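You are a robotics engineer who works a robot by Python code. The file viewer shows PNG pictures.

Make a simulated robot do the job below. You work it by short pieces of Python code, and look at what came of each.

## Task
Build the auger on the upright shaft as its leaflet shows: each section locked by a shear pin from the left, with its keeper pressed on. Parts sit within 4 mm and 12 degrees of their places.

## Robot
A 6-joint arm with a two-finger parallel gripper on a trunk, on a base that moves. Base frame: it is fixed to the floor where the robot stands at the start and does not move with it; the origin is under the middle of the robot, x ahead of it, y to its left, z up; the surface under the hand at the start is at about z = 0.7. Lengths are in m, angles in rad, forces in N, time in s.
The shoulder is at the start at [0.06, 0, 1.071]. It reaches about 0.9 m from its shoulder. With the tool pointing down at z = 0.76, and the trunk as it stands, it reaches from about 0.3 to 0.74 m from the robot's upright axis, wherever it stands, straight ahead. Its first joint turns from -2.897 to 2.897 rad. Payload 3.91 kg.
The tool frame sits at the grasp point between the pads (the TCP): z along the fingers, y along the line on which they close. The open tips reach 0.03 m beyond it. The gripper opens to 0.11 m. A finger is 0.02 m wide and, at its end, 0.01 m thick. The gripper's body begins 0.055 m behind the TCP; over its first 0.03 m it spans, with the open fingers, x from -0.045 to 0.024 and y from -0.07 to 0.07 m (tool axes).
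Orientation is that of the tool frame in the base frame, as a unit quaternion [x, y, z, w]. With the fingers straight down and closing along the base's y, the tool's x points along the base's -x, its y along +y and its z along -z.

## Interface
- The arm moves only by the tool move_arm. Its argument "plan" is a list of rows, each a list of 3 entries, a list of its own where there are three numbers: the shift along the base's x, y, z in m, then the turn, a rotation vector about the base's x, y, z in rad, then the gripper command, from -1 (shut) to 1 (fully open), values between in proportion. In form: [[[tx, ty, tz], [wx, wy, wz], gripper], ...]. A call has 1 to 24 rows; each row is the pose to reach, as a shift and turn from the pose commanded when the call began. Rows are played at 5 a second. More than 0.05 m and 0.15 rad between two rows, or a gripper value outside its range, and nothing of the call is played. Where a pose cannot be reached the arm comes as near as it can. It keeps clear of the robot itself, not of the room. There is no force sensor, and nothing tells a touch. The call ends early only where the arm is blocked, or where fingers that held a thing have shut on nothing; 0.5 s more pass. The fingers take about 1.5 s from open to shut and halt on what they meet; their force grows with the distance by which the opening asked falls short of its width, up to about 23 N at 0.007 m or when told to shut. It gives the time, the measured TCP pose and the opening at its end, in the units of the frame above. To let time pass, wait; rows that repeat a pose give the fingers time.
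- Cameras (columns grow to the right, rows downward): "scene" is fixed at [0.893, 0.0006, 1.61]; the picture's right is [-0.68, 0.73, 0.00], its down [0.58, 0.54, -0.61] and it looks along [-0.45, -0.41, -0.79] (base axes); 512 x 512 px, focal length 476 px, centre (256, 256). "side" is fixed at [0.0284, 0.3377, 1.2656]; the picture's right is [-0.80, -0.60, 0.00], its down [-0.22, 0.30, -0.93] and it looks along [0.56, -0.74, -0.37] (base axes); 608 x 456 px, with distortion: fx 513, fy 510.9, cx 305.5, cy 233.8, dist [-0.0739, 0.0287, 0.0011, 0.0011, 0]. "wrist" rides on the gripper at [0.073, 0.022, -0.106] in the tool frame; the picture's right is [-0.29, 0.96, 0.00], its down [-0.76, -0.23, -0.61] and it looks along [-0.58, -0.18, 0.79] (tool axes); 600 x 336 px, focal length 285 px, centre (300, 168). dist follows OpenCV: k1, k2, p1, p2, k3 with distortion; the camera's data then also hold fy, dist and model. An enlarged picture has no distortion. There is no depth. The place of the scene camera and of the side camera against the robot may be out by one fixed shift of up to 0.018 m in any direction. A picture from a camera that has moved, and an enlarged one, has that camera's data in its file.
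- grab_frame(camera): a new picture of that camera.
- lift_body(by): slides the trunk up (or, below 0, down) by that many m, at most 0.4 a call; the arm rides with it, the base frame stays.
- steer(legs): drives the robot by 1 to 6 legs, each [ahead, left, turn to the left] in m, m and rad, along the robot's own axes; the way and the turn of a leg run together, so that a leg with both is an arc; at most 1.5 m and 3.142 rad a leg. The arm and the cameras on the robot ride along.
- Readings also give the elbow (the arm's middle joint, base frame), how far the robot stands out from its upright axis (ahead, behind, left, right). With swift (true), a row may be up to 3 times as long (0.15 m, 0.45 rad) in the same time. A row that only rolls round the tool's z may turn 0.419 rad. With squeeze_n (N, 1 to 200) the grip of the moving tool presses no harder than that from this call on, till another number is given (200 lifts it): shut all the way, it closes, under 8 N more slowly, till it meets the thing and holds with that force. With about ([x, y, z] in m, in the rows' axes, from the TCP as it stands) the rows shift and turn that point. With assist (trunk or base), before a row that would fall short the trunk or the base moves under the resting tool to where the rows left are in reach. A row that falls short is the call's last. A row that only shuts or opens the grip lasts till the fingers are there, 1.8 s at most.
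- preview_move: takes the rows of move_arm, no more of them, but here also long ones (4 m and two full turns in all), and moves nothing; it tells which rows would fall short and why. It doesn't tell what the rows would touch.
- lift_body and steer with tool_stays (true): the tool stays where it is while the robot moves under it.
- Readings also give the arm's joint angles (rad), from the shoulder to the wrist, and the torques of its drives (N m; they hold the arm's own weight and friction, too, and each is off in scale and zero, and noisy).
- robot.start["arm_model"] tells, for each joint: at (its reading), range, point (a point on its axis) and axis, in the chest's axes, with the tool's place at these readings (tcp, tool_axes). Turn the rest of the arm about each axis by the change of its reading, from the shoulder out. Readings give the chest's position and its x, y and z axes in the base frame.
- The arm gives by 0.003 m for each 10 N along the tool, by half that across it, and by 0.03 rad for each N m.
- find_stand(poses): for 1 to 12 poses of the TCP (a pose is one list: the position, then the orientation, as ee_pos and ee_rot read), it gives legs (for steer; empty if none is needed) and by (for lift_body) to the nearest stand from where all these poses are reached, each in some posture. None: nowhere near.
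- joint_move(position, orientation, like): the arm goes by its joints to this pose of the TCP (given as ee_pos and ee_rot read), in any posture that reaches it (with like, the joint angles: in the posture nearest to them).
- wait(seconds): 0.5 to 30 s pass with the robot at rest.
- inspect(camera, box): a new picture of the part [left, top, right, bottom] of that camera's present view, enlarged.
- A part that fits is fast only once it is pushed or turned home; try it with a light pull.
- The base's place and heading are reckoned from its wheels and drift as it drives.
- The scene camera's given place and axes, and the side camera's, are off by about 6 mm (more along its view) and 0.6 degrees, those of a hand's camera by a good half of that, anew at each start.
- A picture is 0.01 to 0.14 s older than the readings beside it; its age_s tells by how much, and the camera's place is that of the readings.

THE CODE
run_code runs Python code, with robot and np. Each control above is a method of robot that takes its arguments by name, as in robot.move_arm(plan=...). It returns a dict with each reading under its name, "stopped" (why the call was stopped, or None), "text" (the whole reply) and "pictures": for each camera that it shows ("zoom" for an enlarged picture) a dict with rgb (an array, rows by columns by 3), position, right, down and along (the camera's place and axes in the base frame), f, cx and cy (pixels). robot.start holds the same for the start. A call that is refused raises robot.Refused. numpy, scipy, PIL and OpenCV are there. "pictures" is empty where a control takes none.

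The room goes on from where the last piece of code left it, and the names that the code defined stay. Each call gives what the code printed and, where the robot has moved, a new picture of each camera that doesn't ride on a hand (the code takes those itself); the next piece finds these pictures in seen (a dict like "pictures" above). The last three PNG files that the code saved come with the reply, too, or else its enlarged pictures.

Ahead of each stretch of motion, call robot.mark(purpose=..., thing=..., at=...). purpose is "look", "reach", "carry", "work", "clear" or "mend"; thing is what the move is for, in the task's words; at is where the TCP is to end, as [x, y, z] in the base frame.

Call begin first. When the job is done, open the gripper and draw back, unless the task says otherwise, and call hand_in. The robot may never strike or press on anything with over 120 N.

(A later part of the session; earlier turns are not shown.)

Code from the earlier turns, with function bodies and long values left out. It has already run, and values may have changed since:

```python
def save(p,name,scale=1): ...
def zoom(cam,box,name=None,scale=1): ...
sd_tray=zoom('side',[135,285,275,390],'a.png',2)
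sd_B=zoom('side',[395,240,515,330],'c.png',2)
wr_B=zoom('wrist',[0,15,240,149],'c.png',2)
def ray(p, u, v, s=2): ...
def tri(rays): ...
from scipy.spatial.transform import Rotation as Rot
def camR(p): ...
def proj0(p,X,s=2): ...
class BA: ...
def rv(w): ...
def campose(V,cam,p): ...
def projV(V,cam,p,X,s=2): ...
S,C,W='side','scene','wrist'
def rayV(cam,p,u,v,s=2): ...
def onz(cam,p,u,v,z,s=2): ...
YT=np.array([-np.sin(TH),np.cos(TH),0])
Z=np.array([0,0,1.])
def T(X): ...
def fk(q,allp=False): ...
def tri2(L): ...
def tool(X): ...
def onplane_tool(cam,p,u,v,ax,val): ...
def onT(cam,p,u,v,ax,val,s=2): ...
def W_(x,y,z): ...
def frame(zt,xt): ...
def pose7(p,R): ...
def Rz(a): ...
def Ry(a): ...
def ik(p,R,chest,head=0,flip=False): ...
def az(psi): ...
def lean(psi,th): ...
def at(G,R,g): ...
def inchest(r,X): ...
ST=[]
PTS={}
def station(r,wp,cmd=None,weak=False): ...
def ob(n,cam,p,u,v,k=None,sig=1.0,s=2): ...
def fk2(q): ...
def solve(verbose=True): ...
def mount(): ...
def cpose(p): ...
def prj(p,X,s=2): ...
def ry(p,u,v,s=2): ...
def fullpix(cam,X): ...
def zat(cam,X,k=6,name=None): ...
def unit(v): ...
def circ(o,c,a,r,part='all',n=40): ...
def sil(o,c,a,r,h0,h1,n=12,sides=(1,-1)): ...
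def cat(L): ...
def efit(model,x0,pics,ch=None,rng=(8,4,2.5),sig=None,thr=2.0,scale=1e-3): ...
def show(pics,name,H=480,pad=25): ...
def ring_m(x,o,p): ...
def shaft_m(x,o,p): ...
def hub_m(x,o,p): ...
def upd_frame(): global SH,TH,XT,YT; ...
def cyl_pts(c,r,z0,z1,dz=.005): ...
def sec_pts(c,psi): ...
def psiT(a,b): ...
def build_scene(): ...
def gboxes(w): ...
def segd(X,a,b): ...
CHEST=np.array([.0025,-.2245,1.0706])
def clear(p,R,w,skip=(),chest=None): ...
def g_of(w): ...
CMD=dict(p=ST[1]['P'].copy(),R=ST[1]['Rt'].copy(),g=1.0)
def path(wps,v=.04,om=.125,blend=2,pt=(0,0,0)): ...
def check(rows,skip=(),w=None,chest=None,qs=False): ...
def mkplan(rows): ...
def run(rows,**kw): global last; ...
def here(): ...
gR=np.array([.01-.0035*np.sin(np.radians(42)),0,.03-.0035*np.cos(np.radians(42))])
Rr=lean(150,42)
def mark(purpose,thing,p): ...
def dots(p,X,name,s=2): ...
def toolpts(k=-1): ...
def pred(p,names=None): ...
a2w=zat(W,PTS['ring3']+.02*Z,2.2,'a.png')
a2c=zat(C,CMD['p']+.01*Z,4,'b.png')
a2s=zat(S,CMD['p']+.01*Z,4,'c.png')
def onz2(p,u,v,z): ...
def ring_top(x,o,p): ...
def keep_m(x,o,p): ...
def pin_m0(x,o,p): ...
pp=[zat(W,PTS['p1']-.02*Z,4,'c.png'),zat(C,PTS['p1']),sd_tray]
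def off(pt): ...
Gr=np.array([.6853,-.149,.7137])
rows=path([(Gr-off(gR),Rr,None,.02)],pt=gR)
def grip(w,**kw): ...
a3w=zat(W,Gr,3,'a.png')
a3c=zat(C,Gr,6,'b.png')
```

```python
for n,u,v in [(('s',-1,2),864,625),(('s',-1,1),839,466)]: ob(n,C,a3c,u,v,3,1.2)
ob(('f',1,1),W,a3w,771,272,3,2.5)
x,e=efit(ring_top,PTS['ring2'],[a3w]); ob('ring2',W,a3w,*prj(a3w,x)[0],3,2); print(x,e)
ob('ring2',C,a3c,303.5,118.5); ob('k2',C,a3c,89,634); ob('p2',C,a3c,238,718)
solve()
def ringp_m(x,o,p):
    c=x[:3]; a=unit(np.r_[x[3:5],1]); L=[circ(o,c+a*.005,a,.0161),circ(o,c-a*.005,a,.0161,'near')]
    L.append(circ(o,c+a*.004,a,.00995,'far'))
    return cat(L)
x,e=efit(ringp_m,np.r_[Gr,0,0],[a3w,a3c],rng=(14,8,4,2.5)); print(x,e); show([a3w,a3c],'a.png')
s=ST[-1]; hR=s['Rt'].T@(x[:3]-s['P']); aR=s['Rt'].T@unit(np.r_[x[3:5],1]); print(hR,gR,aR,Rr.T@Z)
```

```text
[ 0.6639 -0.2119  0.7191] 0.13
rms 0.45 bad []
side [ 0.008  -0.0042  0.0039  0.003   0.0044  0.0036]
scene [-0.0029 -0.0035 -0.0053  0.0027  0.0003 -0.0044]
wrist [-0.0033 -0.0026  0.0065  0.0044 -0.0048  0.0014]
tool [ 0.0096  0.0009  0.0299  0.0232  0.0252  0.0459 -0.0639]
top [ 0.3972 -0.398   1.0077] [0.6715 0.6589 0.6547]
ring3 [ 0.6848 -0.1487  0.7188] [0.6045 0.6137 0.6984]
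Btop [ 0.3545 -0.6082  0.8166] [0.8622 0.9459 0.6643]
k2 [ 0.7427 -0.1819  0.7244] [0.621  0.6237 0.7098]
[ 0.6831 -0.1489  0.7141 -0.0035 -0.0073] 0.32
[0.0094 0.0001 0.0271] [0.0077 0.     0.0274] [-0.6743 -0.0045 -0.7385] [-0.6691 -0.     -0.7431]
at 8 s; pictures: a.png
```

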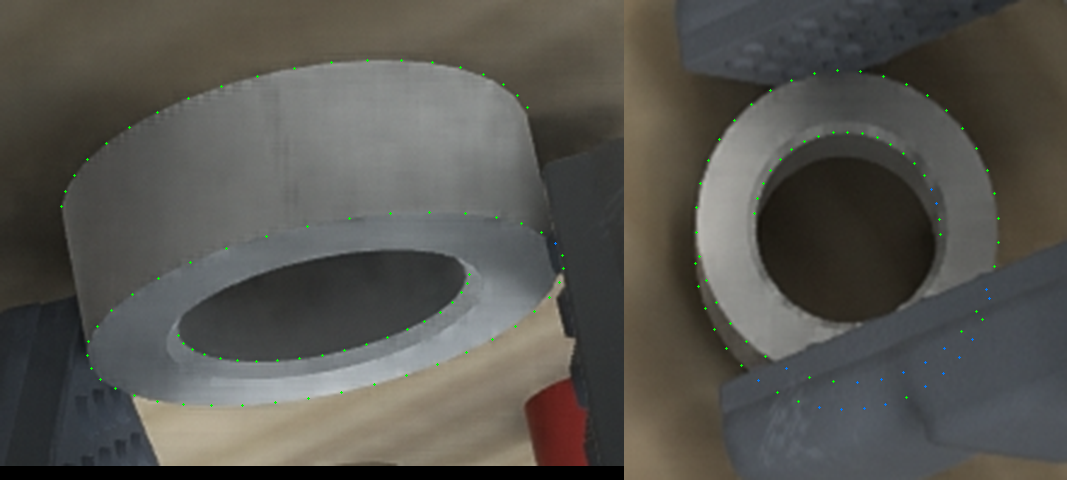

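```python
upd_frame(); SC=build_scene(); del SC['ring3']
Rr2=lean(215,42); ZT=PTS['top'][2]
g0=CMD['p']+CMD['R']@hR
rows=path([(g0+.06*Z,Rr,None,.03),(W_(.16,.21,1.0),lean(165,42),None),(W_(.02,.03,1.07),lean(208,42),None),(W_(0,0,1.055),Rr2,None,.025),(W_(0,0,ZT+.014),Rr2,None,.02)],pt=hR); check(rows,w=.031,qs=True)
check([(at(W_(0,0,z),Rr2,hR),Rr2,0) for z in np.linspace(1.02,.75,12)],w=.045)
```

```text
20 rows; clear mm {'shaft': (12.9, 20), 'ring2': (24.2, 1), 'k2': (41.8, 1), 'p2': (22.4, 2), 'holders': (21.1, 1), 'table': (14.9, 1)}
 q min [-0.32  0.11  1.1  -1.21  0.21 -1.88] max [0.87 1.35 2.   0.94 0.95 2.04] step [0.17 0.11 0.11 0.72 0.21 0.91]
[[-0.32  1.35  1.1  -1.21  0.67  2.04]
 [-0.32  1.3   1.12 -1.19  0.68  2.01]
 [-0.31  1.23  1.18 -1.17  0.67  1.97]
 [-0.3   1.13  1.28 -1.18  0.65  1.95]
 [-0.28  1.02  1.39 -1.2   0.61  1.92]
 [-0.26  0.9   1.48 -1.2   0.58  1.86]
 [-0.23  0.79  1.56 -1.17  0.55  1.77]
 [-0.21  0.68  1.62 -1.12  0.52  1.65]
 [-0.17  0.57  1.68 -1.03  0.5   1.5 ]
 [-0.11  0.47  1.76 -0.95  0.42  1.31]
 [-0.01  0.36  1.86 -0.77  0.29  0.98]
 [ 0.12  0.27  1.94 -0.17  0.21  0.2 ]
 [ 0.27  0.19  1.99  0.55  0.29 -0.7 ]
 [ 0.44  0.13  2.    0.81  0.47 -1.15]
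 [ 0.61  0.11  1.99  0.87  0.68 -1.4 ]
 [ 0.75  0.12  1.97  0.88  0.85 -1.58]
 [ 0.84  0.16  1.95  0.88  0.94 -1.72]
 [ 0.87  0.21  1.96  0.9   0.95 -1.81]
 [ 0.87  0.24  1.98  0.93  0.93 -1.86]
 [ 0.87  0.25  1.99  0.94  0.91 -1.88]]
12 rows; clear mm {'shaft': (5.5, 12), 'boss': (7.4, 12), 'B': (32.0, 12), 'table': (43.5, 12)}
 q min [ 0.87  0.25  1.97  0.94  0.7  -3.02] max [ 0.87  1.09  2.07  1.77  0.91 -1.89] step [0.   0.08 0.03 0.09 0.05 0.12]
at 8 s; pictures: none, as the robot has not moved
```

```python
for psi in (125,135,145):
    Rr2=lean(psi,42); check([(at(W_(0,0,z),Rr2,hR),Rr2,0) for z in np.linspace(1.02,.75,19)],w=.045)
```

```text
19 rows; clear mm {'shaft': (5.5, 19), 'boss': (7.4, 19), 'A': (32.7, 19), 'table': (43.5, 19)}
 q min [ 0.15  0.18  2.05 -2.12  0.61 -3.14] max [ 0.15  1.09  2.16 -1.01  0.74  3.11] step [0.   0.06 0.02 0.08 0.03 6.24]
19 rows; clear mm {'shaft': (5.7, 19), 'boss': (7.8, 19), 'A': (39.4, 19), 'table': (43.5, 19)}
 q min [ 0.21  0.13  2.11 -2.41  0.49 -3.14] max [ 0.21  1.1   2.22 -1.05  0.78  3.1 ] step [0.   0.06 0.02 0.11 0.03 6.24]
19 rows; clear mm {'shaft': (5.5, 19), 'boss': (7.5, 19), 'table': (43.5, 19)}
 q min [ 0.29  0.09  2.15 -2.67  0.35 -3.13] max [ 0.29  1.11  2.27 -1.02  0.84  3.12] step [0.   0.06 0.02 0.18 0.04 6.25]
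at 8 s; pictures: none, as the robot has not moved
```

```python
ZH1,ZH2=PTS['h1'][2],PTS['h2'][2]; print(ZH1,ZH2,T(CHEST))
SCb=dict(SC)
def rep(n,G_,R,g,w,skip=()):
    for h in (.97,1.02,1.07,1.14):
        q,o=clear(at(G_,R,g),R,w,skip,np.r_[CHEST[:2],h]); print(n,h,None if q is None else q[[0,1,3,4,5,6]].round(2),{k:round(1000*float(d)) for k,d in o.items() if d<.03})
rep('ringbot215',W_(0,0,.75),lean(215,42),hR,.045); rep('ringbot220',W_(0,0,.75),lean(222,42),hR,.045)
del SC['B']; SC['S1']=sec_pts(W_(0,0,ZH1),90)
rep('p1',PTS['p1'],lean(90,0),[0,0,.023],.03); rep('k1',PTS['k1'],lean(90,0),[0,0,.018],.03); rep('kp1',W_(0,-.067,ZH1),frame(YT,Z),[0,0,0],.015)
del SC['A']; SC['S2']=sec_pts(W_(0,0,ZH2),90)
rep('p2',PTS['p2'],lean(90,0),[0,0,.023],.03); rep('k2',PTS['k2'],lean(90,0),[0,0,.018],.03); rep('k1',PTS['k1'],lean(90,0),[0,0,.018],.03); rep('kp2',W_(0,-.067,ZH2),frame(YT,Z),[0,0,0],.015)
rep('bush',PTS['bush'],lean(180,0),[0,0,.015],.05)
SC=SCb
```

```text
0.8048408103891161 0.9147639305969483 [-0.4212  0.0921  1.0706]
ringbot215 0.97 [ 0.87  0.75  2.06  1.48  0.7  -2.64] {'shaft': 6, 'boss': 7}
ringbot215 1.02 [ 0.87  0.92  2.03  1.64  0.7  -2.85] {'shaft': 6, 'boss': 7}
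ringbot215 1.07 [ 0.87  1.09  1.97  1.77  0.71 -3.02] {'shaft': 6, 'boss': 7}
ringbot215 1.14 [0.87 1.31 1.86 1.89 0.74 3.11] {'shaft': 6, 'boss': 7}
ringbot220 0.97 [ 0.89  0.77  2.01  1.32  0.75 -2.59] {'shaft': 6, 'boss': 7}
ringbot220 1.02 [ 0.89  0.93  1.97  1.46  0.73 -2.78] {'shaft': 6, 'boss': 7}
ringbot220 1.07 [ 0.89  1.09  1.92  1.58  0.72 -2.94] {'shaft': 6, 'boss': 7}
ringbot220 1.14 [ 0.89  1.3   1.81  1.69  0.73 -3.09] {'shaft': 6, 'boss': 7}
p1 0.97 [-0.01  1.33  0.46  0.    1.36  1.79] {'p1': 7, 'holders': 17}
p1 1.02 [-0.01  1.41  0.45  0.    1.29  1.79] {'p1': 7, 'holders': 17}
p1 1.07 [-0.01  1.5   0.41  0.    1.23  1.79] {'p1': 7, 'holders': 17}
p1 1.14 [-0.01  1.67  0.27  0.    1.2   1.79] {'p1': 7, 'holders': 17}
k1 0.97 [ 0.04  1.36  0.51 -0.    1.27  1.73] {'ring2': 27, 'k1': 7, 'p1': 23, 'bush': 18, 'holders': 22, 'table': 8}
k1 1.02 [0.04 1.45 0.48 0.   1.21 1.73] {'ring2': 27, 'k1': 7, 'p1': 23, 'bush': 18, 'holders': 22, 'table': 8}
k1 1.07 [0.04 1.56 0.41 0.   1.17 1.73] {'ring2': 27, 'k1': 7, 'p1': 23, 'bush': 18, 'holders': 22, 'table': 8}
k1 1.14 [0.04 1.75 0.22 0.   1.17 1.73] {'ring2': 27, 'k1': 7, 'p1': 23, 'bush': 18, 'holders': 22, 'table': 8}
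kp1 0.97 [1.01 1.31 1.18 0.88 2.02 0.48] {'shaft': 28, 'S1': 20}
kp1 1.02 [1.01 1.44 1.1  0.86 1.99 0.45] {'shaft': 28, 'S1': 20}
kp1 1.07 [1.01 1.56 1.   0.86 1.98 0.43] {'shaft': 28, 'S1': 20}
kp1 1.14 [1.01 1.76 0.8  0.86 1.98 0.43] {'shaft': 28, 'S1': 20}
p2 0.97 [-0.1   1.41  0.29  0.    1.44  1.88] {'k2': 29, 'p2': 7, 'holders': 17}
p2 1.02 [-0.1   1.48  0.29  0.    1.37  1.88] {'k2': 29, 'p2': 7, 'holders': 17}
p2 1.07 [-0.1   1.58  0.23  0.    1.33  1.88] {'k2': 29, 'p2': 7, 'holders': 17}
p2 1.14 [-0.1   1.81 -0.03 -0.    1.36  1.88] {'k2': 29, 'p2': 7, 'holders': 17}
k2 0.97 [-0.05  1.45  0.32  0.    1.37  1.83] {'k2': 7, 'p1': 15, 'p2': 13, 'holders': 12, 'table': 8}
k2 1.02 [-0.05  1.55  0.27  0.    1.32  1.83] {'k2': 7, 'p1': 15, 'p2': 13, 'holders': 12, 'table': 8}
k2 1.07 [-0.05  1.67  0.17  0.    1.3   1.83] {'k2': 7, 'p1': 15, 'p2': 13, 'holders': 12, 'table': 8}
k2 1.14 None {'ik': -1000}
k1 0.97 [ 0.04  1.36  0.51 -0.    1.27  1.73] {'ring2': 27, 'k1': 7, 'p1': 23, 'bush': 18, 'holders': 22, 'table': 8}
k1 1.02 [0.04 1.45 0.48 0.   1.21 1.73] {'ring2': 27, 'k1': 7, 'p1': 23, 'bush': 18, 'holders': 22, 'table': 8}
k1 1.07 [0.04 1.56 0.41 0.   1.17 1.73] {'ring2': 27, 'k1': 7, 'p1': 23, 'bush': 18, 'holders': 22, 'table': 8}
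k1 1.14 [0.04 1.75 0.22 0.   1.17 1.73] {'ring2': 27, 'k1': 7, 'p1': 23, 'bush': 18, 'holders': 22, 'table': 8}
kp2 0.97 [1.01 1.07 1.28 0.94 2.11 0.61] {'shaft': 28, 'S1': 28, 'S2': 20}
kp2 1.02 [1.01 1.18 1.25 0.91 2.06 0.54] {'shaft': 28, 'S1': 28, 'S2': 20}
kp2 1.07 [1.01 1.29 1.2  0.88 2.03 0.49] {'shaft': 28, 'S1': 28, 'S2': 20}
kp2 1.14 [1.01 1.46 1.08 0.86 1.99 0.44] {'shaft': 28, 'S1': 28, 'S2': 20}
bush 0.97 [0.12 1.28 0.67 0.   1.2  0.09] {'leaf': 20, 'k1': 8, 'bush': 4, 'table': 14}
bush 1.02 [0.12 1.37 0.64 0.   1.13 0.09] {'leaf': 20, 'k1': 8, 'bush': 4, 'table': 14}
bush 1.07 [0.12 1.47 0.59 0.   1.08 0.09] {'leaf': 20, 'k1': 8, 'bush': 4, 'table': 14}
bush 1.14 [0.12 1.64 0.46 0.   1.05 0.09] {'leaf': 20, 'k1': 8, 'bush': 4, 'table': 14}
at 8 s; pictures: none, as the robot has not moved
```

```python
Rr2=lean(218,42)
rows=path([(g0+.06*Z,Rr,None,.03),(W_(.17,.22,1.03),lean(152,42),None,.042),(W_(.09,.11,1.10),lean(175,42),None),(W_(0,0,ZT+.078),Rr2,None)],pt=hR); check(rows,w=.031,qs=True)
print(robot.preview_move(plan=mkplan(rows))['text'])
```

```text
21 rows; clear mm {'ring2': (24.2, 1), 'k2': (41.7, 1), 'p2': (22.4, 2), 'holders': (21.1, 1), 'table': (14.8, 1)}
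 q min [-0.32  0.04  1.1  -1.21  0.44 -1.72] max [0.88 1.35 1.95 0.83 1.09 2.04] step [0.13 0.12 0.09 0.38 0.15 0.53]
[[-0.32  1.35  1.1  -1.21  0.67  2.04]
 [-0.32  1.31  1.12 -1.19  0.68  2.01]
 [-0.32  1.23  1.18 -1.16  0.68  1.97]
 [-0.31  1.13  1.25 -1.14  0.68  1.93]
 [-0.3   1.03  1.33 -1.12  0.68  1.89]
 [-0.28  0.92  1.4  -1.09  0.69  1.83]
 [-0.27  0.82  1.45 -1.04  0.7   1.75]
 [-0.25  0.72  1.49 -0.98  0.72  1.66]
 [-0.24  0.62  1.52 -0.92  0.74  1.56]
 [-0.21  0.52  1.58 -0.88  0.73  1.45]
 [-0.15  0.4   1.67 -0.82  0.65  1.3 ]
 [-0.06  0.29  1.76 -0.72  0.55  1.06]
 [ 0.04  0.18  1.83 -0.49  0.48  0.69]
 [ 0.17  0.1   1.88 -0.16  0.44  0.22]
 [ 0.29  0.06  1.92  0.23  0.45 -0.31]
 [ 0.42  0.04  1.94  0.54  0.53 -0.78]
 [ 0.55  0.05  1.95  0.72  0.66 -1.12]
 [ 0.68  0.07  1.93  0.8   0.81 -1.37]
 [ 0.79  0.1   1.91  0.83  0.96 -1.56]
 [ 0.86  0.13  1.88  0.83  1.06 -1.68]
 [ 0.88  0.15  1.87  0.82  1.09 -1.72]]
every row is in reach
at 8 s; pictures: scene, side
```

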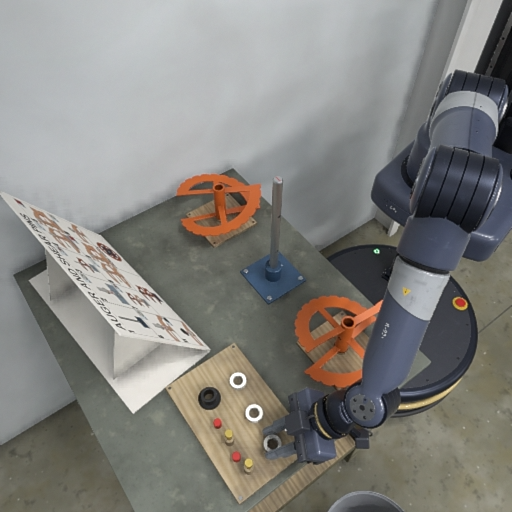

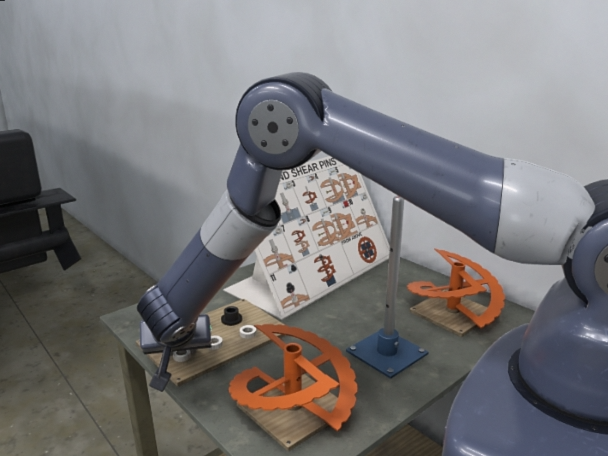

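```python
rows=path([(g0+.06*Z,Rr,None,.03),(W_(.17,.22,1.03),lean(152,42),None,.042),(W_(.09,.11,1.10),lean(175,42),None,.033),(W_(0,0,ZT+.078),Rr2,None)],om=.1,pt=hR); check(rows,w=.031)
mark('carry','first spacer onto the shaft',at(W_(0,0,.75),Rr2,hR))
run(rows)
def trunk(by,stay=False):
    global last
    last=r=robot.lift_body(by=by,tool_stays=True) if stay else robot.lift_body(by=by)
    CHEST[2]+=by
    if not stay: CMD['p']=CMD['p']+by*Z
    print('trunk',r['stopped'],r['t'],r['trunk travel left (down, up)'],r['width'],(1000*(r['ee_pos']-CMD['p'])).round(1),r['joint angles']); return r
trunk(-.06); w4=here()
X=W_(0,0,ZT+.012); a4w=zat(W,X,3,'a.png'); a4c=zat(C,CMD['p'],4,'b.png'); a4s=zat(S,CMD['p'],4,'c.png')
for p in (a4w,a4c,a4s): pred(p,['top']+list(toolpts()))
```

```text
23 rows; clear mm {'ring2': (24.3, 1), 'k2': (41.8, 1), 'p2': (22.4, 2), 'holders': (21.0, 1), 'table': (15.0, 1)}
 q min [-0.32  0.04  1.1  -1.21  0.44 -1.72] max [0.88 1.35 1.95 0.83 1.09 2.04] step [0.11 0.11 0.08 0.31 0.12 0.43]
t 14.1 w 0.0311 read-cmd [ 0.6 -1.3  1.4] [-1.  4.  3.] fk-cmd [ 0.4 -0.6  0.8] [0. 1. 3.] trunk 0.079 
  q [0.88, 0.148, 0.0, 1.861, 0.819, 1.1, -1.716] tau [-0.23, -6.62, 0.08, -6.71, 0.59, 0.31, 0.01]
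trunk None 15.4 [-0.451, 0.139] 0.0311 [ 0.5 -1.   1.7] [0.878, 0.147, 0.0, 1.861, 0.819, 1.098, -1.714]
wrist {'top': (574, 205), ('f', 1, 1): (813, 350), ('f', 1, -1): (433, 456), ('f', -1, 1): (863, 546), ('f', -1, -1): (508, 637)}
scene {'top': (488, 696), ('f', 1, 1): (562, 656), ('f', 1, -1): (419, 628), ('f', -1, 1): (550, 656), ('f', -1, -1): (403, 627), ('s', 1, 2): (788, 252), ('s', 1, 1): (695, 236), ('s', 1, -1): (471, 197), ('s', 1, -2): (380, 181), ('s', -1, 2): (770, 229), ('s', -1, 1): (672, 211), ('s', -1, -1): (436, 170), ('s', -1, -2): (340, 154)}
side {'top': (529, 664), ('f', 1, 1): (527, 606), ('f', 1, -1): (529, 561), ('f', -1, 1): (460, 542), ('f', -1, -1): (465, 499), ('s', 1, 2): (939, 365), ('s', 1, 1): (931, 340), ('s', 1, -1): (912, 282), ('s', 1, -2): (904, 260), ('s', -1, 2): (766, 194), ('s', -1, 1): (762, 172), ('s', -1, -1): (753, 124), ('s', -1, -2): (749, 105)}
at 15 s; pictures: scene, side, a.png, b.png, c.png
```

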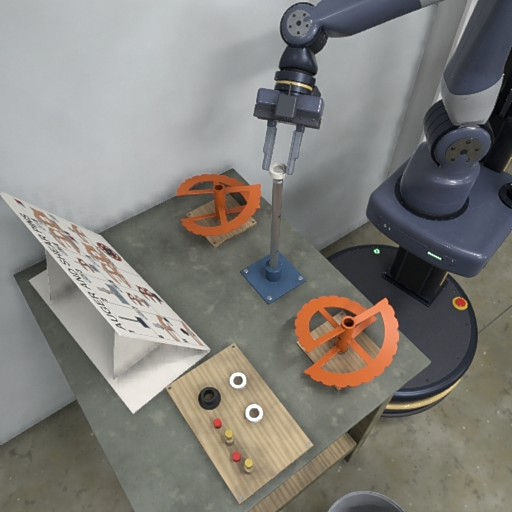

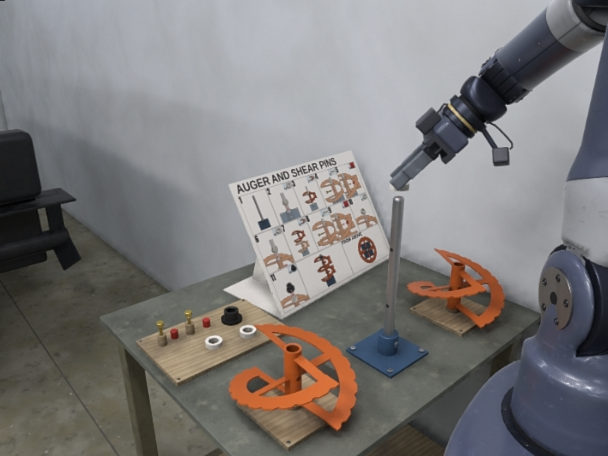

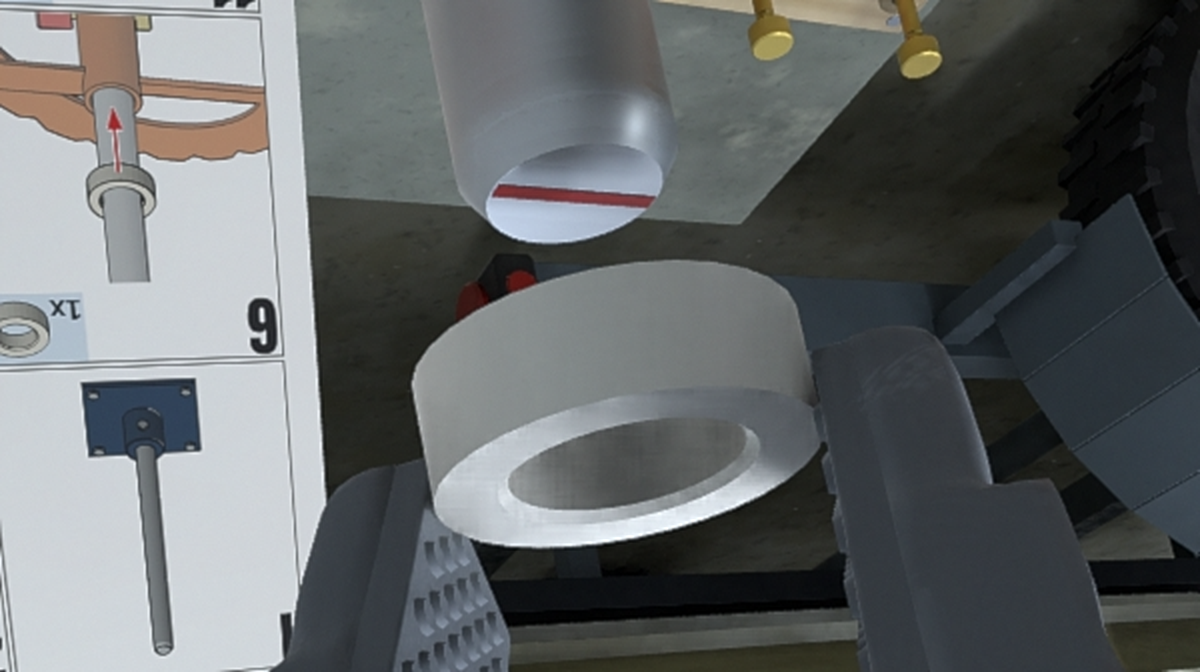

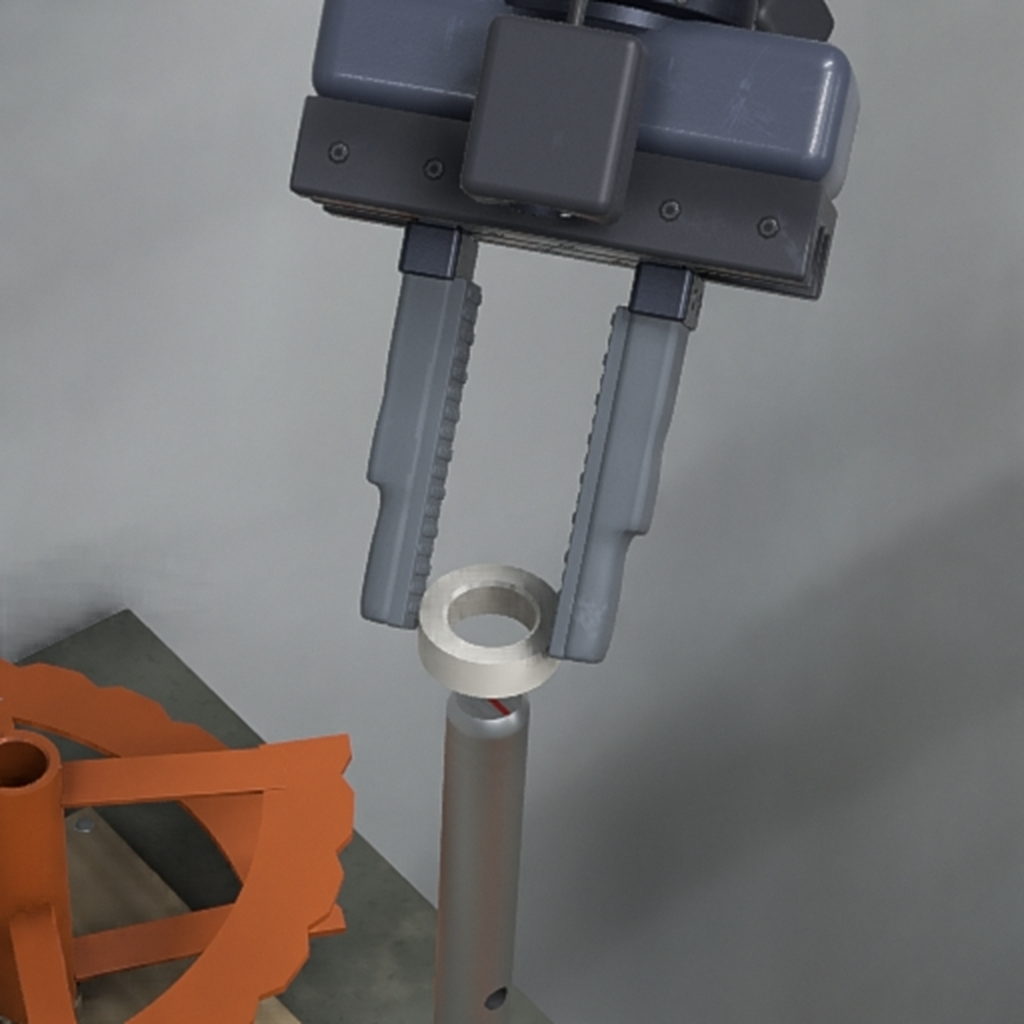

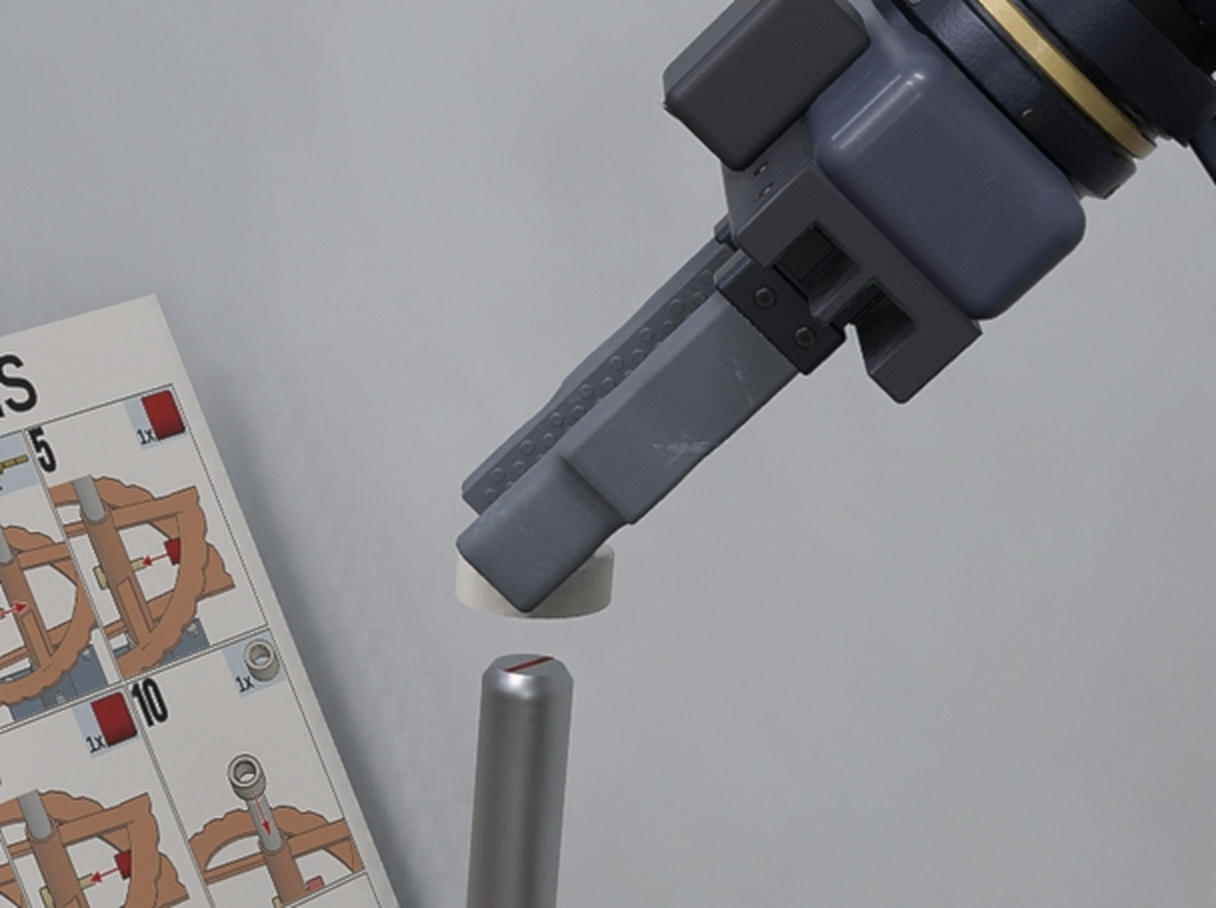

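```python
for n,u,v in [(('s',-1,2),768,227),(('s',-1,1),670,210),(('s',-1,-1),434,168),(('s',-1,-2),338,152)]: ob(n,C,a4c,u,v,4,1.2)
for n,u,v in [(('s',-1,2),766,192),(('s',-1,1),761,170)]: ob(n,S,a4s,u,v,4,1.5)
ob(('f',-1,-1),S,a4s,462,497,4,2.5); ob(('f',-1,1),C,a4c,550,657,4,2.5); ob('top',W,a4w,575,196.5,4,1.5); ob('p1',W,a4w,772,45,4,1.5); ob('p2',W,a4w,921,64,4,1.5)
solve(); upd_frame()
pp=[a4w,zat(C,X),zat(S,X)]; s=ST[-1]
x,e=efit(ringp_m,np.r_[s['P']+s['Rt']@hR,0,0],pp,rng=(6,4,2.5)); print(x,e,'rel shaft',1000*(x[:3]-PTS['top'])); show(pp,'a.png',380)
print('in tool',s['Rt'].T@(x[:3]-s['P']),'off',off(hR))
def boss_m(x,o,p): return cat([circ(o,x[:3]-Z*.001,Z,x[3],'near'),circ(o,x[:3],Z,.0095,'near'),sil(o,x[:3],Z,x[3],-.025,-.003),sil(o,x[:3],Z,.0095,.003,.05,20)])
pp=[zat(C,W_(0,0,.75)),zat(S,W_(0,0,.75))]
xb,e=efit(boss_m,np.r_[W_(0,0,.7448),.018],pp,rng=(5,3,2)); print(xb,e); show(pp,'b.png')
```

```text
rms 0.45 bad []
side [ 0.0083 -0.0039  0.0038  0.003   0.0044  0.0031]
scene [-0.0029 -0.0036 -0.0054  0.0027  0.0003 -0.0048]
wrist [-0.0033 -0.0026  0.0064  0.0042 -0.0049  0.0015]
tool [ 0.0095  0.0009  0.03    0.0232  0.0252  0.0459 -0.0639]
top [ 0.3971 -0.3979  1.0075] [0.5703 0.5363 0.5761]
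ring3 [ 0.6847 -0.1488  0.7187] [0.5828 0.5812 0.6547]
Btop [ 0.3542 -0.6081  0.8165] [0.7308 0.81   0.6089]
k2 [ 0.7426 -0.1819  0.7243] [0.5996 0.5873 0.6678]
[ 0.3973 -0.398   1.0274  0.004   0.0024] 0.25 rel shaft [ 0.2578 -0.0741 19.8424]
in tool [ 0.0095 -0.      0.0276] off [-0.0002  0.      0.0021]
[ 0.3971 -0.3978  0.7448  0.0189] 0.19
at 15 s; pictures: a.png, b.png
```

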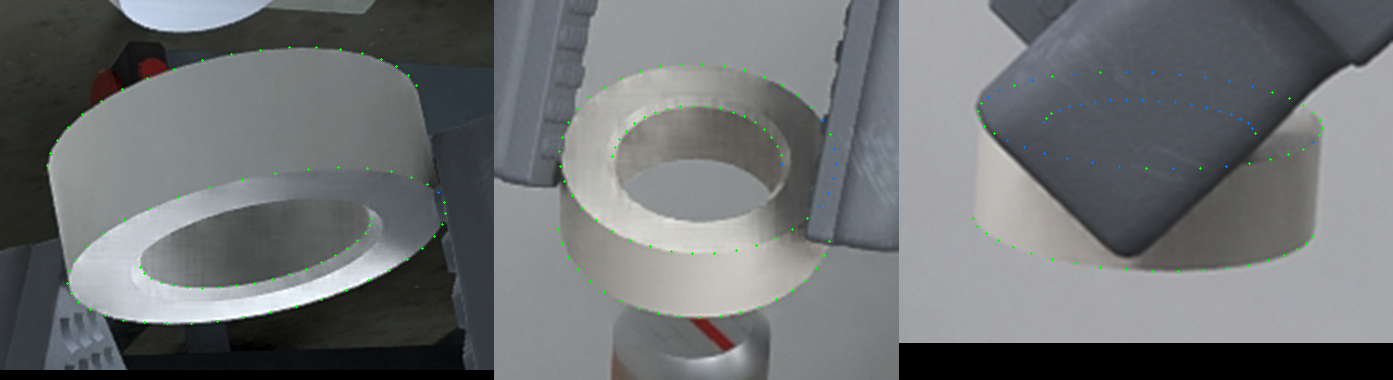

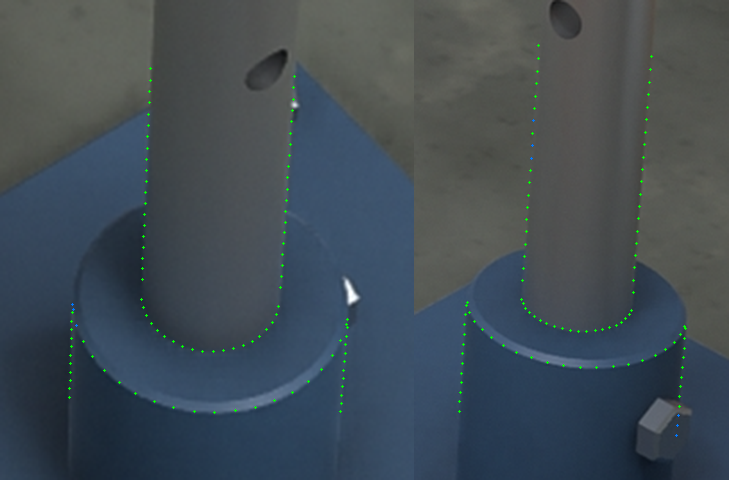

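```python
ZB=.7448; ZT=PTS['top'][2]
p0=CMD['p']+[-.0002,0,0]; dz=ZB+.005-x[2]+.0005
rows=path([(p0-.028*Z,Rr2,None,.008),(p0+(dz+.012)*Z,Rr2,None,.016),(p0+dz*Z,Rr2,None,.007)]); check(rows,w=.031)
run(rows); w5=here()
X=W_(0,0,.75); pp=[zat(W,X,3),zat(C,X),zat(S,X)]
x,e=efit(ringp_m,np.r_[X,0,0],pp,rng=(8,4,2.5)); print(x,e); show(pp,'a.png',380,60)
```

```text
22 rows; clear mm {'shaft': (5.7, 13), 'boss': (5.1, 22), 'B': (30.5, 22), 'table': (42.1, 22)}
 q min [ 0.88  0.15  1.87  0.82  0.71 -2.79] max [ 0.88  0.9   2.05  1.54  1.09 -1.72] step [0.   0.05 0.02 0.05 0.03 0.07]
t 19.9 w 0.0308 read-cmd [0.4 0.3 1.4] [ 0. -1.  3.] fk-cmd [0.5 0.7 0.9] [ 0. -1.  3.] trunk 0.139 
  q [0.878, 0.894, 0.0, 2.012, 1.536, 0.71, -2.786] tau [0.29, -11.02, 0.19, -1.03, 0.17, 0.59, -0.03]
[ 0.3966 -0.3977  0.7498 -0.0178 -0.0041] 0.51
at 20 s; pictures: scene, side, a.png
```

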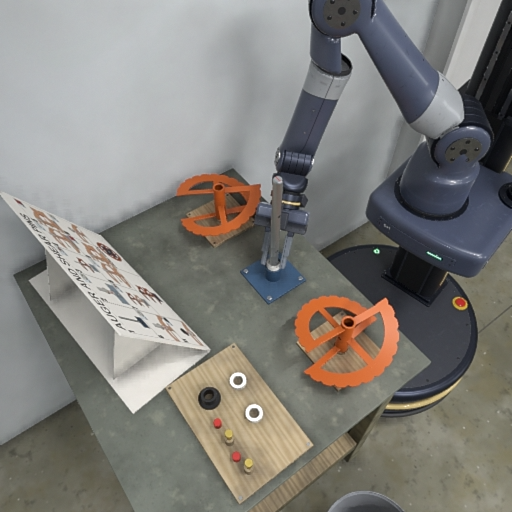

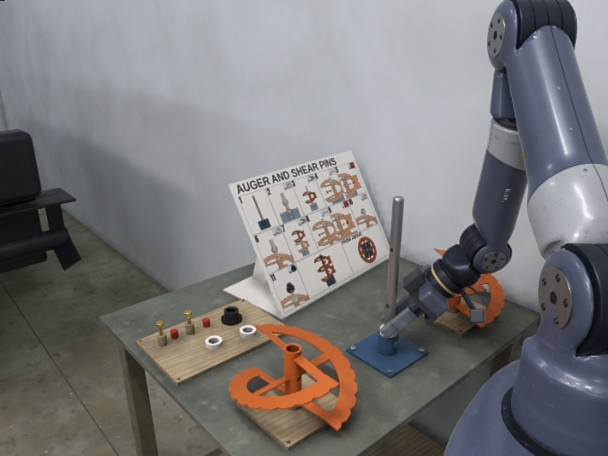

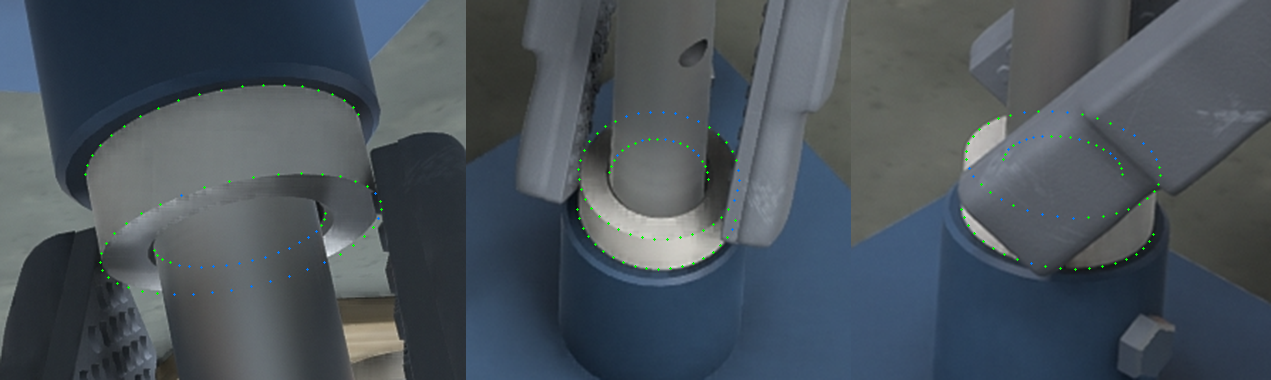

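```python
def holec(c,psi,R,rh,n=36):
    t=np.linspace(0,2*np.pi,n,endpoint=False)
    f=lambda t: c+np.outer(rh*np.cos(t),az(psi+90))+np.outer(rh*np.sin(t),Z)+np.outer(np.sqrt(R*R-(rh*np.cos(t))**2),az(psi))
    X=f(t); Tn=f(t+.01)-X; return X,Tn/np.linalg.norm(Tn,axis=1)[:,None]
def hole_fit(c,psi,R,pics,rh=.0035,rng=(6,4,2)):
    m=lambda x,o,p: holec(np.r_[c[:2],x[1]],x[0]*1e3+(0 if (o-c)@az(psi)>0 else 180),R,x[2])
    x,e=efit(m,[psi*1e-3,c[2],rh],pics,rng=rng); return x*[1e3,1,1e3],e
allp=[]
for n,c,psi,R in (('h1',W_(0,0,.8048),90,.0095),('h2',W_(0,0,.9148),90,.0095),('A',PTS['Atop']-.05*Z,180,.0137)):
    pp=[zat(S,c),zat(C,c)]; print(n,hole_fit(c,psi,R,pp)); allp+=pp
show(allp,'a.png',220,12)
sd_B['cam']=S; wr_B.update(cam=W,k=0); print('B',hole_fit(PTS['Btop']-.05*Z,154.8,.0137,[sd_B,wr_B],rng=(3,2)))
print(psiT('At2','At1'),psiT('Ab2','Ab1'),psiT('Bt2','Bt1'),psiT('Bb2','Bb1'))
SC=build_scene(); del SC['ring3']
PSB=(psiT('Bt2','Bt1')+psiT('Bb2','Bb1'))/2
gS=np.array([0,0,.018]); RB=lean(PSB,45); GB=PTS['Btop']-.021*Z
g0=CMD['p']+CMD['R']@gS; sv=CMD['g']; CMD['g']=g_of(.048)
rows=path([(g0+.035*az(218)+.06*Z,Rr2,None,.03),(W_(-.035,-.06,.90),lean(205,42),None),(GB+.02*az(PSB)+.09*Z,RB,None),(GB+.04*Z+.005*az(PSB),RB,None,.025)],om=.1,pt=gS); check(rows,qs=True); CMD['g']=sv
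check([(at(GB+z*Z,RB,gS),RB,g_of(.048)) for z in np.linspace(0,.3,16)],qs=True)
```

```text
h1 (array([90.6614,  0.8047,  3.4665]), 0.07)
h2 (array([90.4391,  0.9146,  3.4752]), 0.06)
A (array([179.2242,   0.7669,   3.962 ]), 0.24)
B (array([153.972 ,   0.7671,   3.7721]), 0.49)
179.84077669604522 -179.877606462129 154.84906088176547 154.7096283245556
18 rows; clear mm {'shaft': (9.6, 1), 'boss': (13.1, 1), 'B': (11.1, 18), 'table': (48.9, 1)}
 q min [ 0.89  0.43  2.    1.18  0.36 -2.77] max [ 1.12  0.87  2.09  2.33  0.78 -2.2 ] step [0.05 0.11 0.02 0.16 0.05 0.15]
[[ 0.89  0.87  2.02  1.51  0.71 -2.77]
 [ 0.92  0.81  2.04  1.43  0.73 -2.71]
 [ 0.97  0.72  2.06  1.33  0.75 -2.61]
 [ 1.01  0.62  2.08  1.25  0.77 -2.49]
 [ 1.05  0.51  2.09  1.19  0.78 -2.34]
 [ 1.08  0.45  2.09  1.18  0.77 -2.24]
 [ 1.1   0.43  2.09  1.22  0.74 -2.2 ]
 [ 1.11  0.44  2.09  1.29  0.69 -2.2 ]
 [ 1.12  0.45  2.09  1.36  0.64 -2.2 ]
 [ 1.12  0.46  2.09  1.45  0.59 -2.21]
 [ 1.12  0.47  2.08  1.54  0.54 -2.22]
 [ 1.12  0.48  2.08  1.65  0.49 -2.24]
 [ 1.11  0.5   2.07  1.76  0.43 -2.27]
 [ 1.1   0.51  2.05  1.9   0.38 -2.32]
 [ 1.09  0.55  2.04  2.06  0.36 -2.43]
 [ 1.08  0.62  2.02  2.22  0.38 -2.56]
 [ 1.07  0.67  2.    2.3   0.4  -2.65]
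 [ 1.07  0.7   2.    2.33  0.41 -2.68]]
16 rows; clear mm {'B': (10.4, 1)}
 q min [ 1.06  0.13  1.72  0.52  0.29 -2.84] max [ 1.06  0.83  1.98  2.48  0.61 -0.74] step [0.   0.06 0.04 0.22 0.05 0.23]
[[ 1.06  0.83  1.97  2.48  0.48 -2.84]
 [ 1.06  0.76  1.98  2.42  0.44 -2.77]
 [ 1.06  0.7   1.98  2.33  0.4  -2.67]
 [ 1.06  0.64  1.98  2.22  0.36 -2.55]
 [ 1.06  0.58  1.98  2.07  0.33 -2.4 ]
 [ 1.06  0.53  1.97  1.9   0.3  -2.21]
 [ 1.06  0.47  1.96  1.69  0.29 -2.  ]
 [ 1.06  0.42  1.95  1.47  0.29 -1.77]
 [ 1.06  0.37  1.93  1.26  0.3  -1.55]
 [ 1.06  0.33  1.91  1.07  0.33 -1.35]
 [ 1.06  0.29  1.89  0.92  0.36 -1.19]
 [ 1.06  0.25  1.86  0.8   0.41 -1.06]
 [ 1.06  0.21  1.83  0.7   0.46 -0.95]
 [ 1.06  0.18  1.79  0.63  0.51 -0.86]
 [ 1.06  0.16  1.76  0.57  0.56 -0.79]
 [ 1.06  0.13  1.72  0.52  0.61 -0.74]]
at 20 s; pictures: a.png
```

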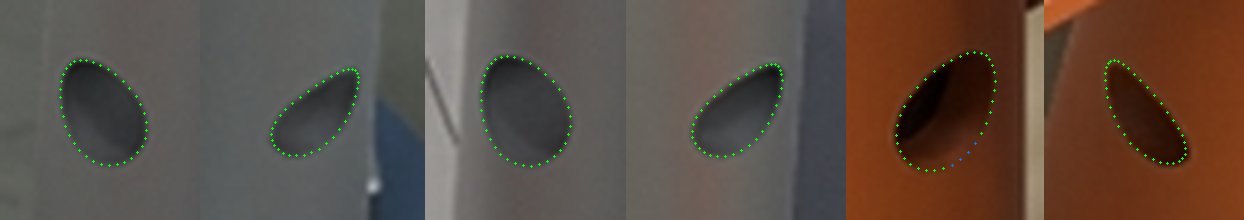

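```python
ZH1,ZH2=.8047,.9147
mark('clear','first spacer',CMD['p'])
grip(.048)
mark('reach','first auger section',at(GB,RB,gS))
run(rows); w6=here()
X=PTS['Btop']; a6w=zat(W,X,1.8,'a.png'); a6c=zat(C,CMD['p'],5,'b.png')
for p in (a6w,a6c): pred(p,['Btop','Bt1','Bb1','Bn3']+list(toolpts()))
```

```text
t 20.7 w 0.0479 read-cmd [0.7 0.  0.9] [2. 1. 4.] fk-cmd [1.  0.2 0.7] [ 0. -0.  4.] trunk 0.139 
  q [0.878, 0.895, 0.0, 2.009, 1.532, 0.71, -2.782] tau [-0.3, -11.94, 0.24, -0.72, 0.15, 0.89, 0.03]
t 24.8 w 0.0479 read-cmd [ 0.3 -1.1  0.3] [-0.  7. -2.] fk-cmd [ 1.6 -1.1 -0.2] [-2.  5. -2.] trunk 0.139 
  q [1.061, 0.698, 0.0, 1.991, 2.344, 0.4, -2.688] tau [0.1, -11.69, 0.29, -2.92, 0.05, 0.85, 0.14]
wrist {'Btop': (600, 336), 'Bt1': (686, 448), 'Bb1': (614, 130), 'Bn3': (468, 51), ('f', 1, 1): (776, 311), ('f', 1, -1): (432, 407), ('f', -1, 1): (802, 431), ('f', -1, -1): (480, 513)}
scene {'Btop': (446, 620), 'Bt1': (24, 699), 'Bb1': (68, 936), 'Bn3': (154, 888), ('f', 1, 1): (472, 677), ('f', 1, -1): (442, 530), ('f', -1, 1): (410, 644), ('f', -1, -1): (381, 496), ('s', 1, 2): (811, 516), ('s', 1, 1): (794, 453), ('s', 1, -1): (753, 305), ('s', 1, -2): (737, 246), ('s', -1, 2): (660, 424), ('s', -1, 1): (644, 360), ('s', -1, -1): (607, 210), ('s', -1, -2): (592, 151)}
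at 25 s; pictures: scene, side, a.png, b.png
```

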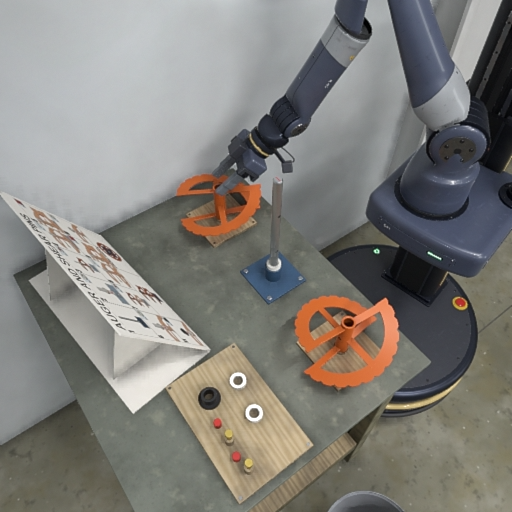

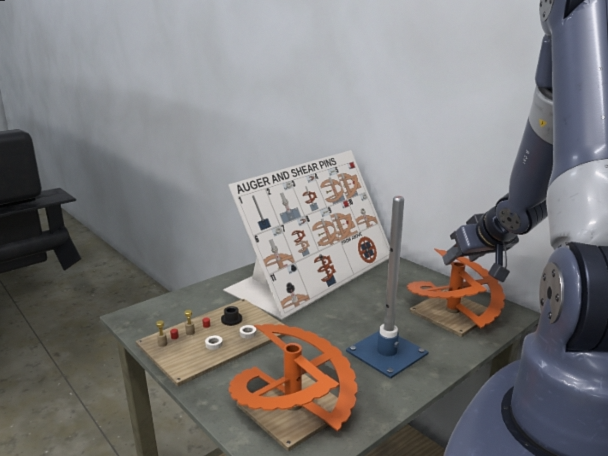

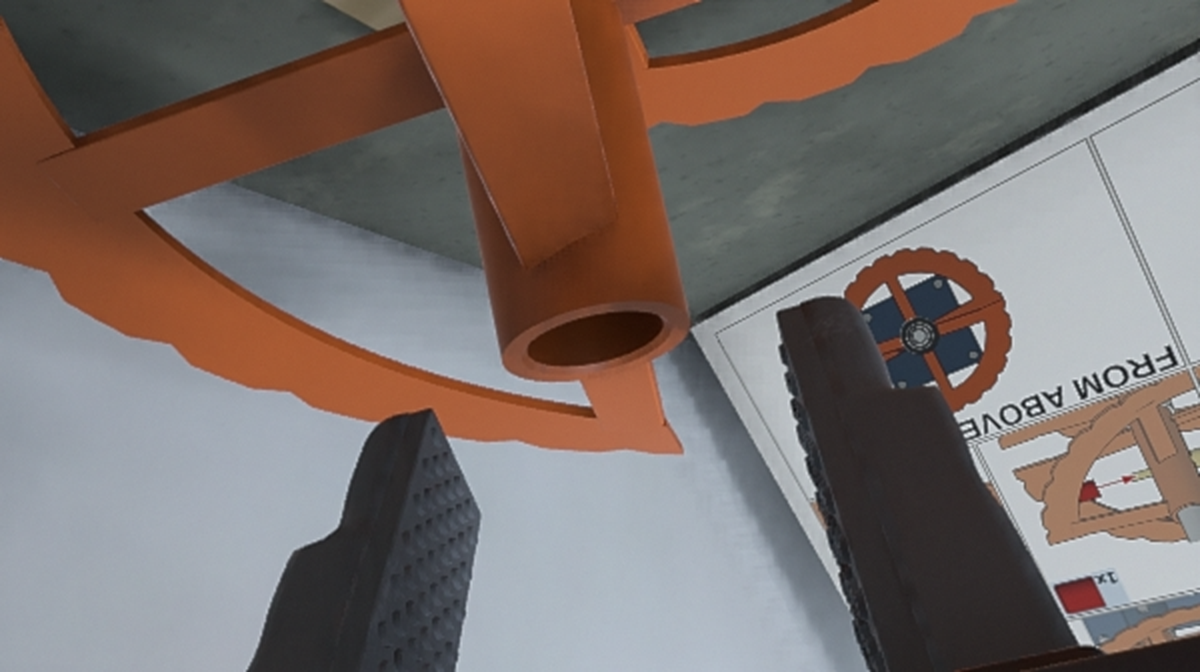

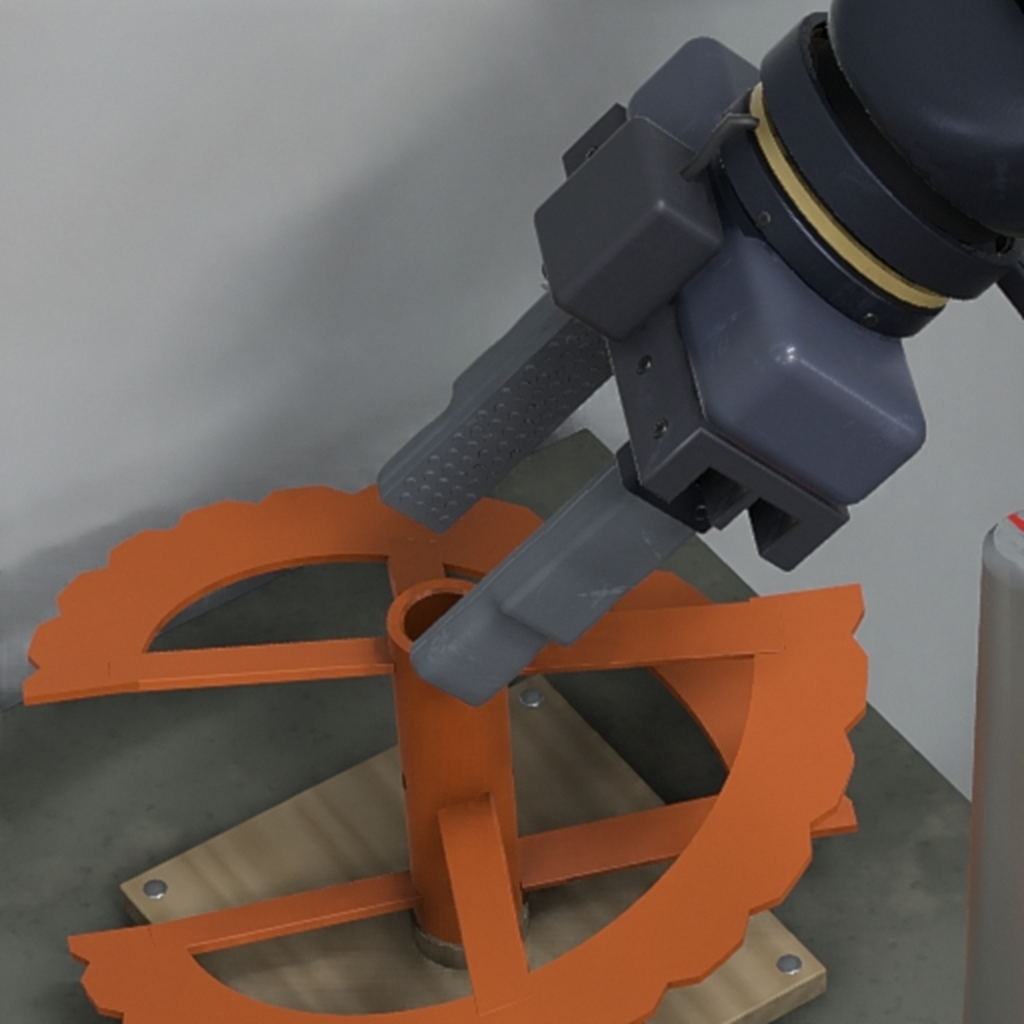

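```python
k=len(ST)-1
for n,u,v in [(('s',-1,2),660,428),(('s',-1,1),644,364),(('s',-1,-2),591,154)]: ob(n,C,a6c,u,v,k,1.2)
ob(('f',1,-1),C,a6c,442,534,k,2.5); ob(('f',-1,-1),C,a6c,381,499,k,2.5)
for n,u,v in [(('f',1,1),777,311),(('f',1,-1),431,407),(('f',-1,-1),481,513)]: ob(n,W,a6w,u,v,k,2.5)
ob('Btop',W,a6w,596,344,k,1.5); ob('Bt1',W,a6w,684,453,k,2)
solve(False); upd_frame(); print(off(gS),PTS['Btop'])
GB=PTS['Btop']-.021*Z
rows=path([(GB-off(gS),RB,None,.02)],pt=gS); check(rows); run(rows); grip(0); w7=here()
pp=[zat(W,GB-.01*Z,2,'b.png'),zat(C,GB-.03*Z),zat(S,GB-.03*Z)]
def hubp_m(x,o,p):
    c=x[:3]; a=unit(np.r_[x[3:5],1]); return cat([circ(o,c,a,.0137),circ(o,c-a*.001,a,.00995,'far'),sil(o,c,a,.0137,-.098,-.002,40)])
x,e=efit(hubp_m,np.r_[PTS['Btop'],0,0],pp,rng=(6,3,2)); print(x,e); show(pp,'a.png')
s=ST[-1]; print(s['Rt'].T@(x[:3]-.021*Z-s['P']))
```

```text
[ 0.0003 -0.0003  0.0001] [ 0.354  -0.6083  0.8167]
4 rows; clear mm {'B': (10.2, 4)}
 q min [ 1.06  0.71  1.97  2.36  0.42 -2.84] max [ 1.07  0.83  1.99  2.48  0.48 -2.71] step [0.   0.05 0.01 0.06 0.03 0.06]
t 26.0 w 0.0479 read-cmd [-0.3  0.5  2.2] [-0.  7. -2.] fk-cmd [0.2 0.3 0.6] [-0.  6. -2.] trunk 0.139 
  q [1.058, 0.822, 0.0, 1.969, 2.491, 0.475, -2.847] tau [0.07, -12.5, 0.17, -2.13, 0.02, 0.84, 0.1]
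t 27.0 w 0.0261 read-cmd [-0.4  0.1  2.4] [-1. -2. -2.] fk-cmd [ 0.4 -0.4  1. ] [-2. -2. -3.] trunk 0.139 
  q [1.061, 0.824, 0.0, 1.969, 2.489, 0.485, -2.845] tau [0.02, -11.75, 0.1, -2.5, 0.15, 0.86, 0.05]
[ 0.3542 -0.6083  0.817   0.0011  0.001 ] 0.43
[0.0004 0.0005 0.0199]
at 27 s; pictures: scene, side, b.png, a.png
```

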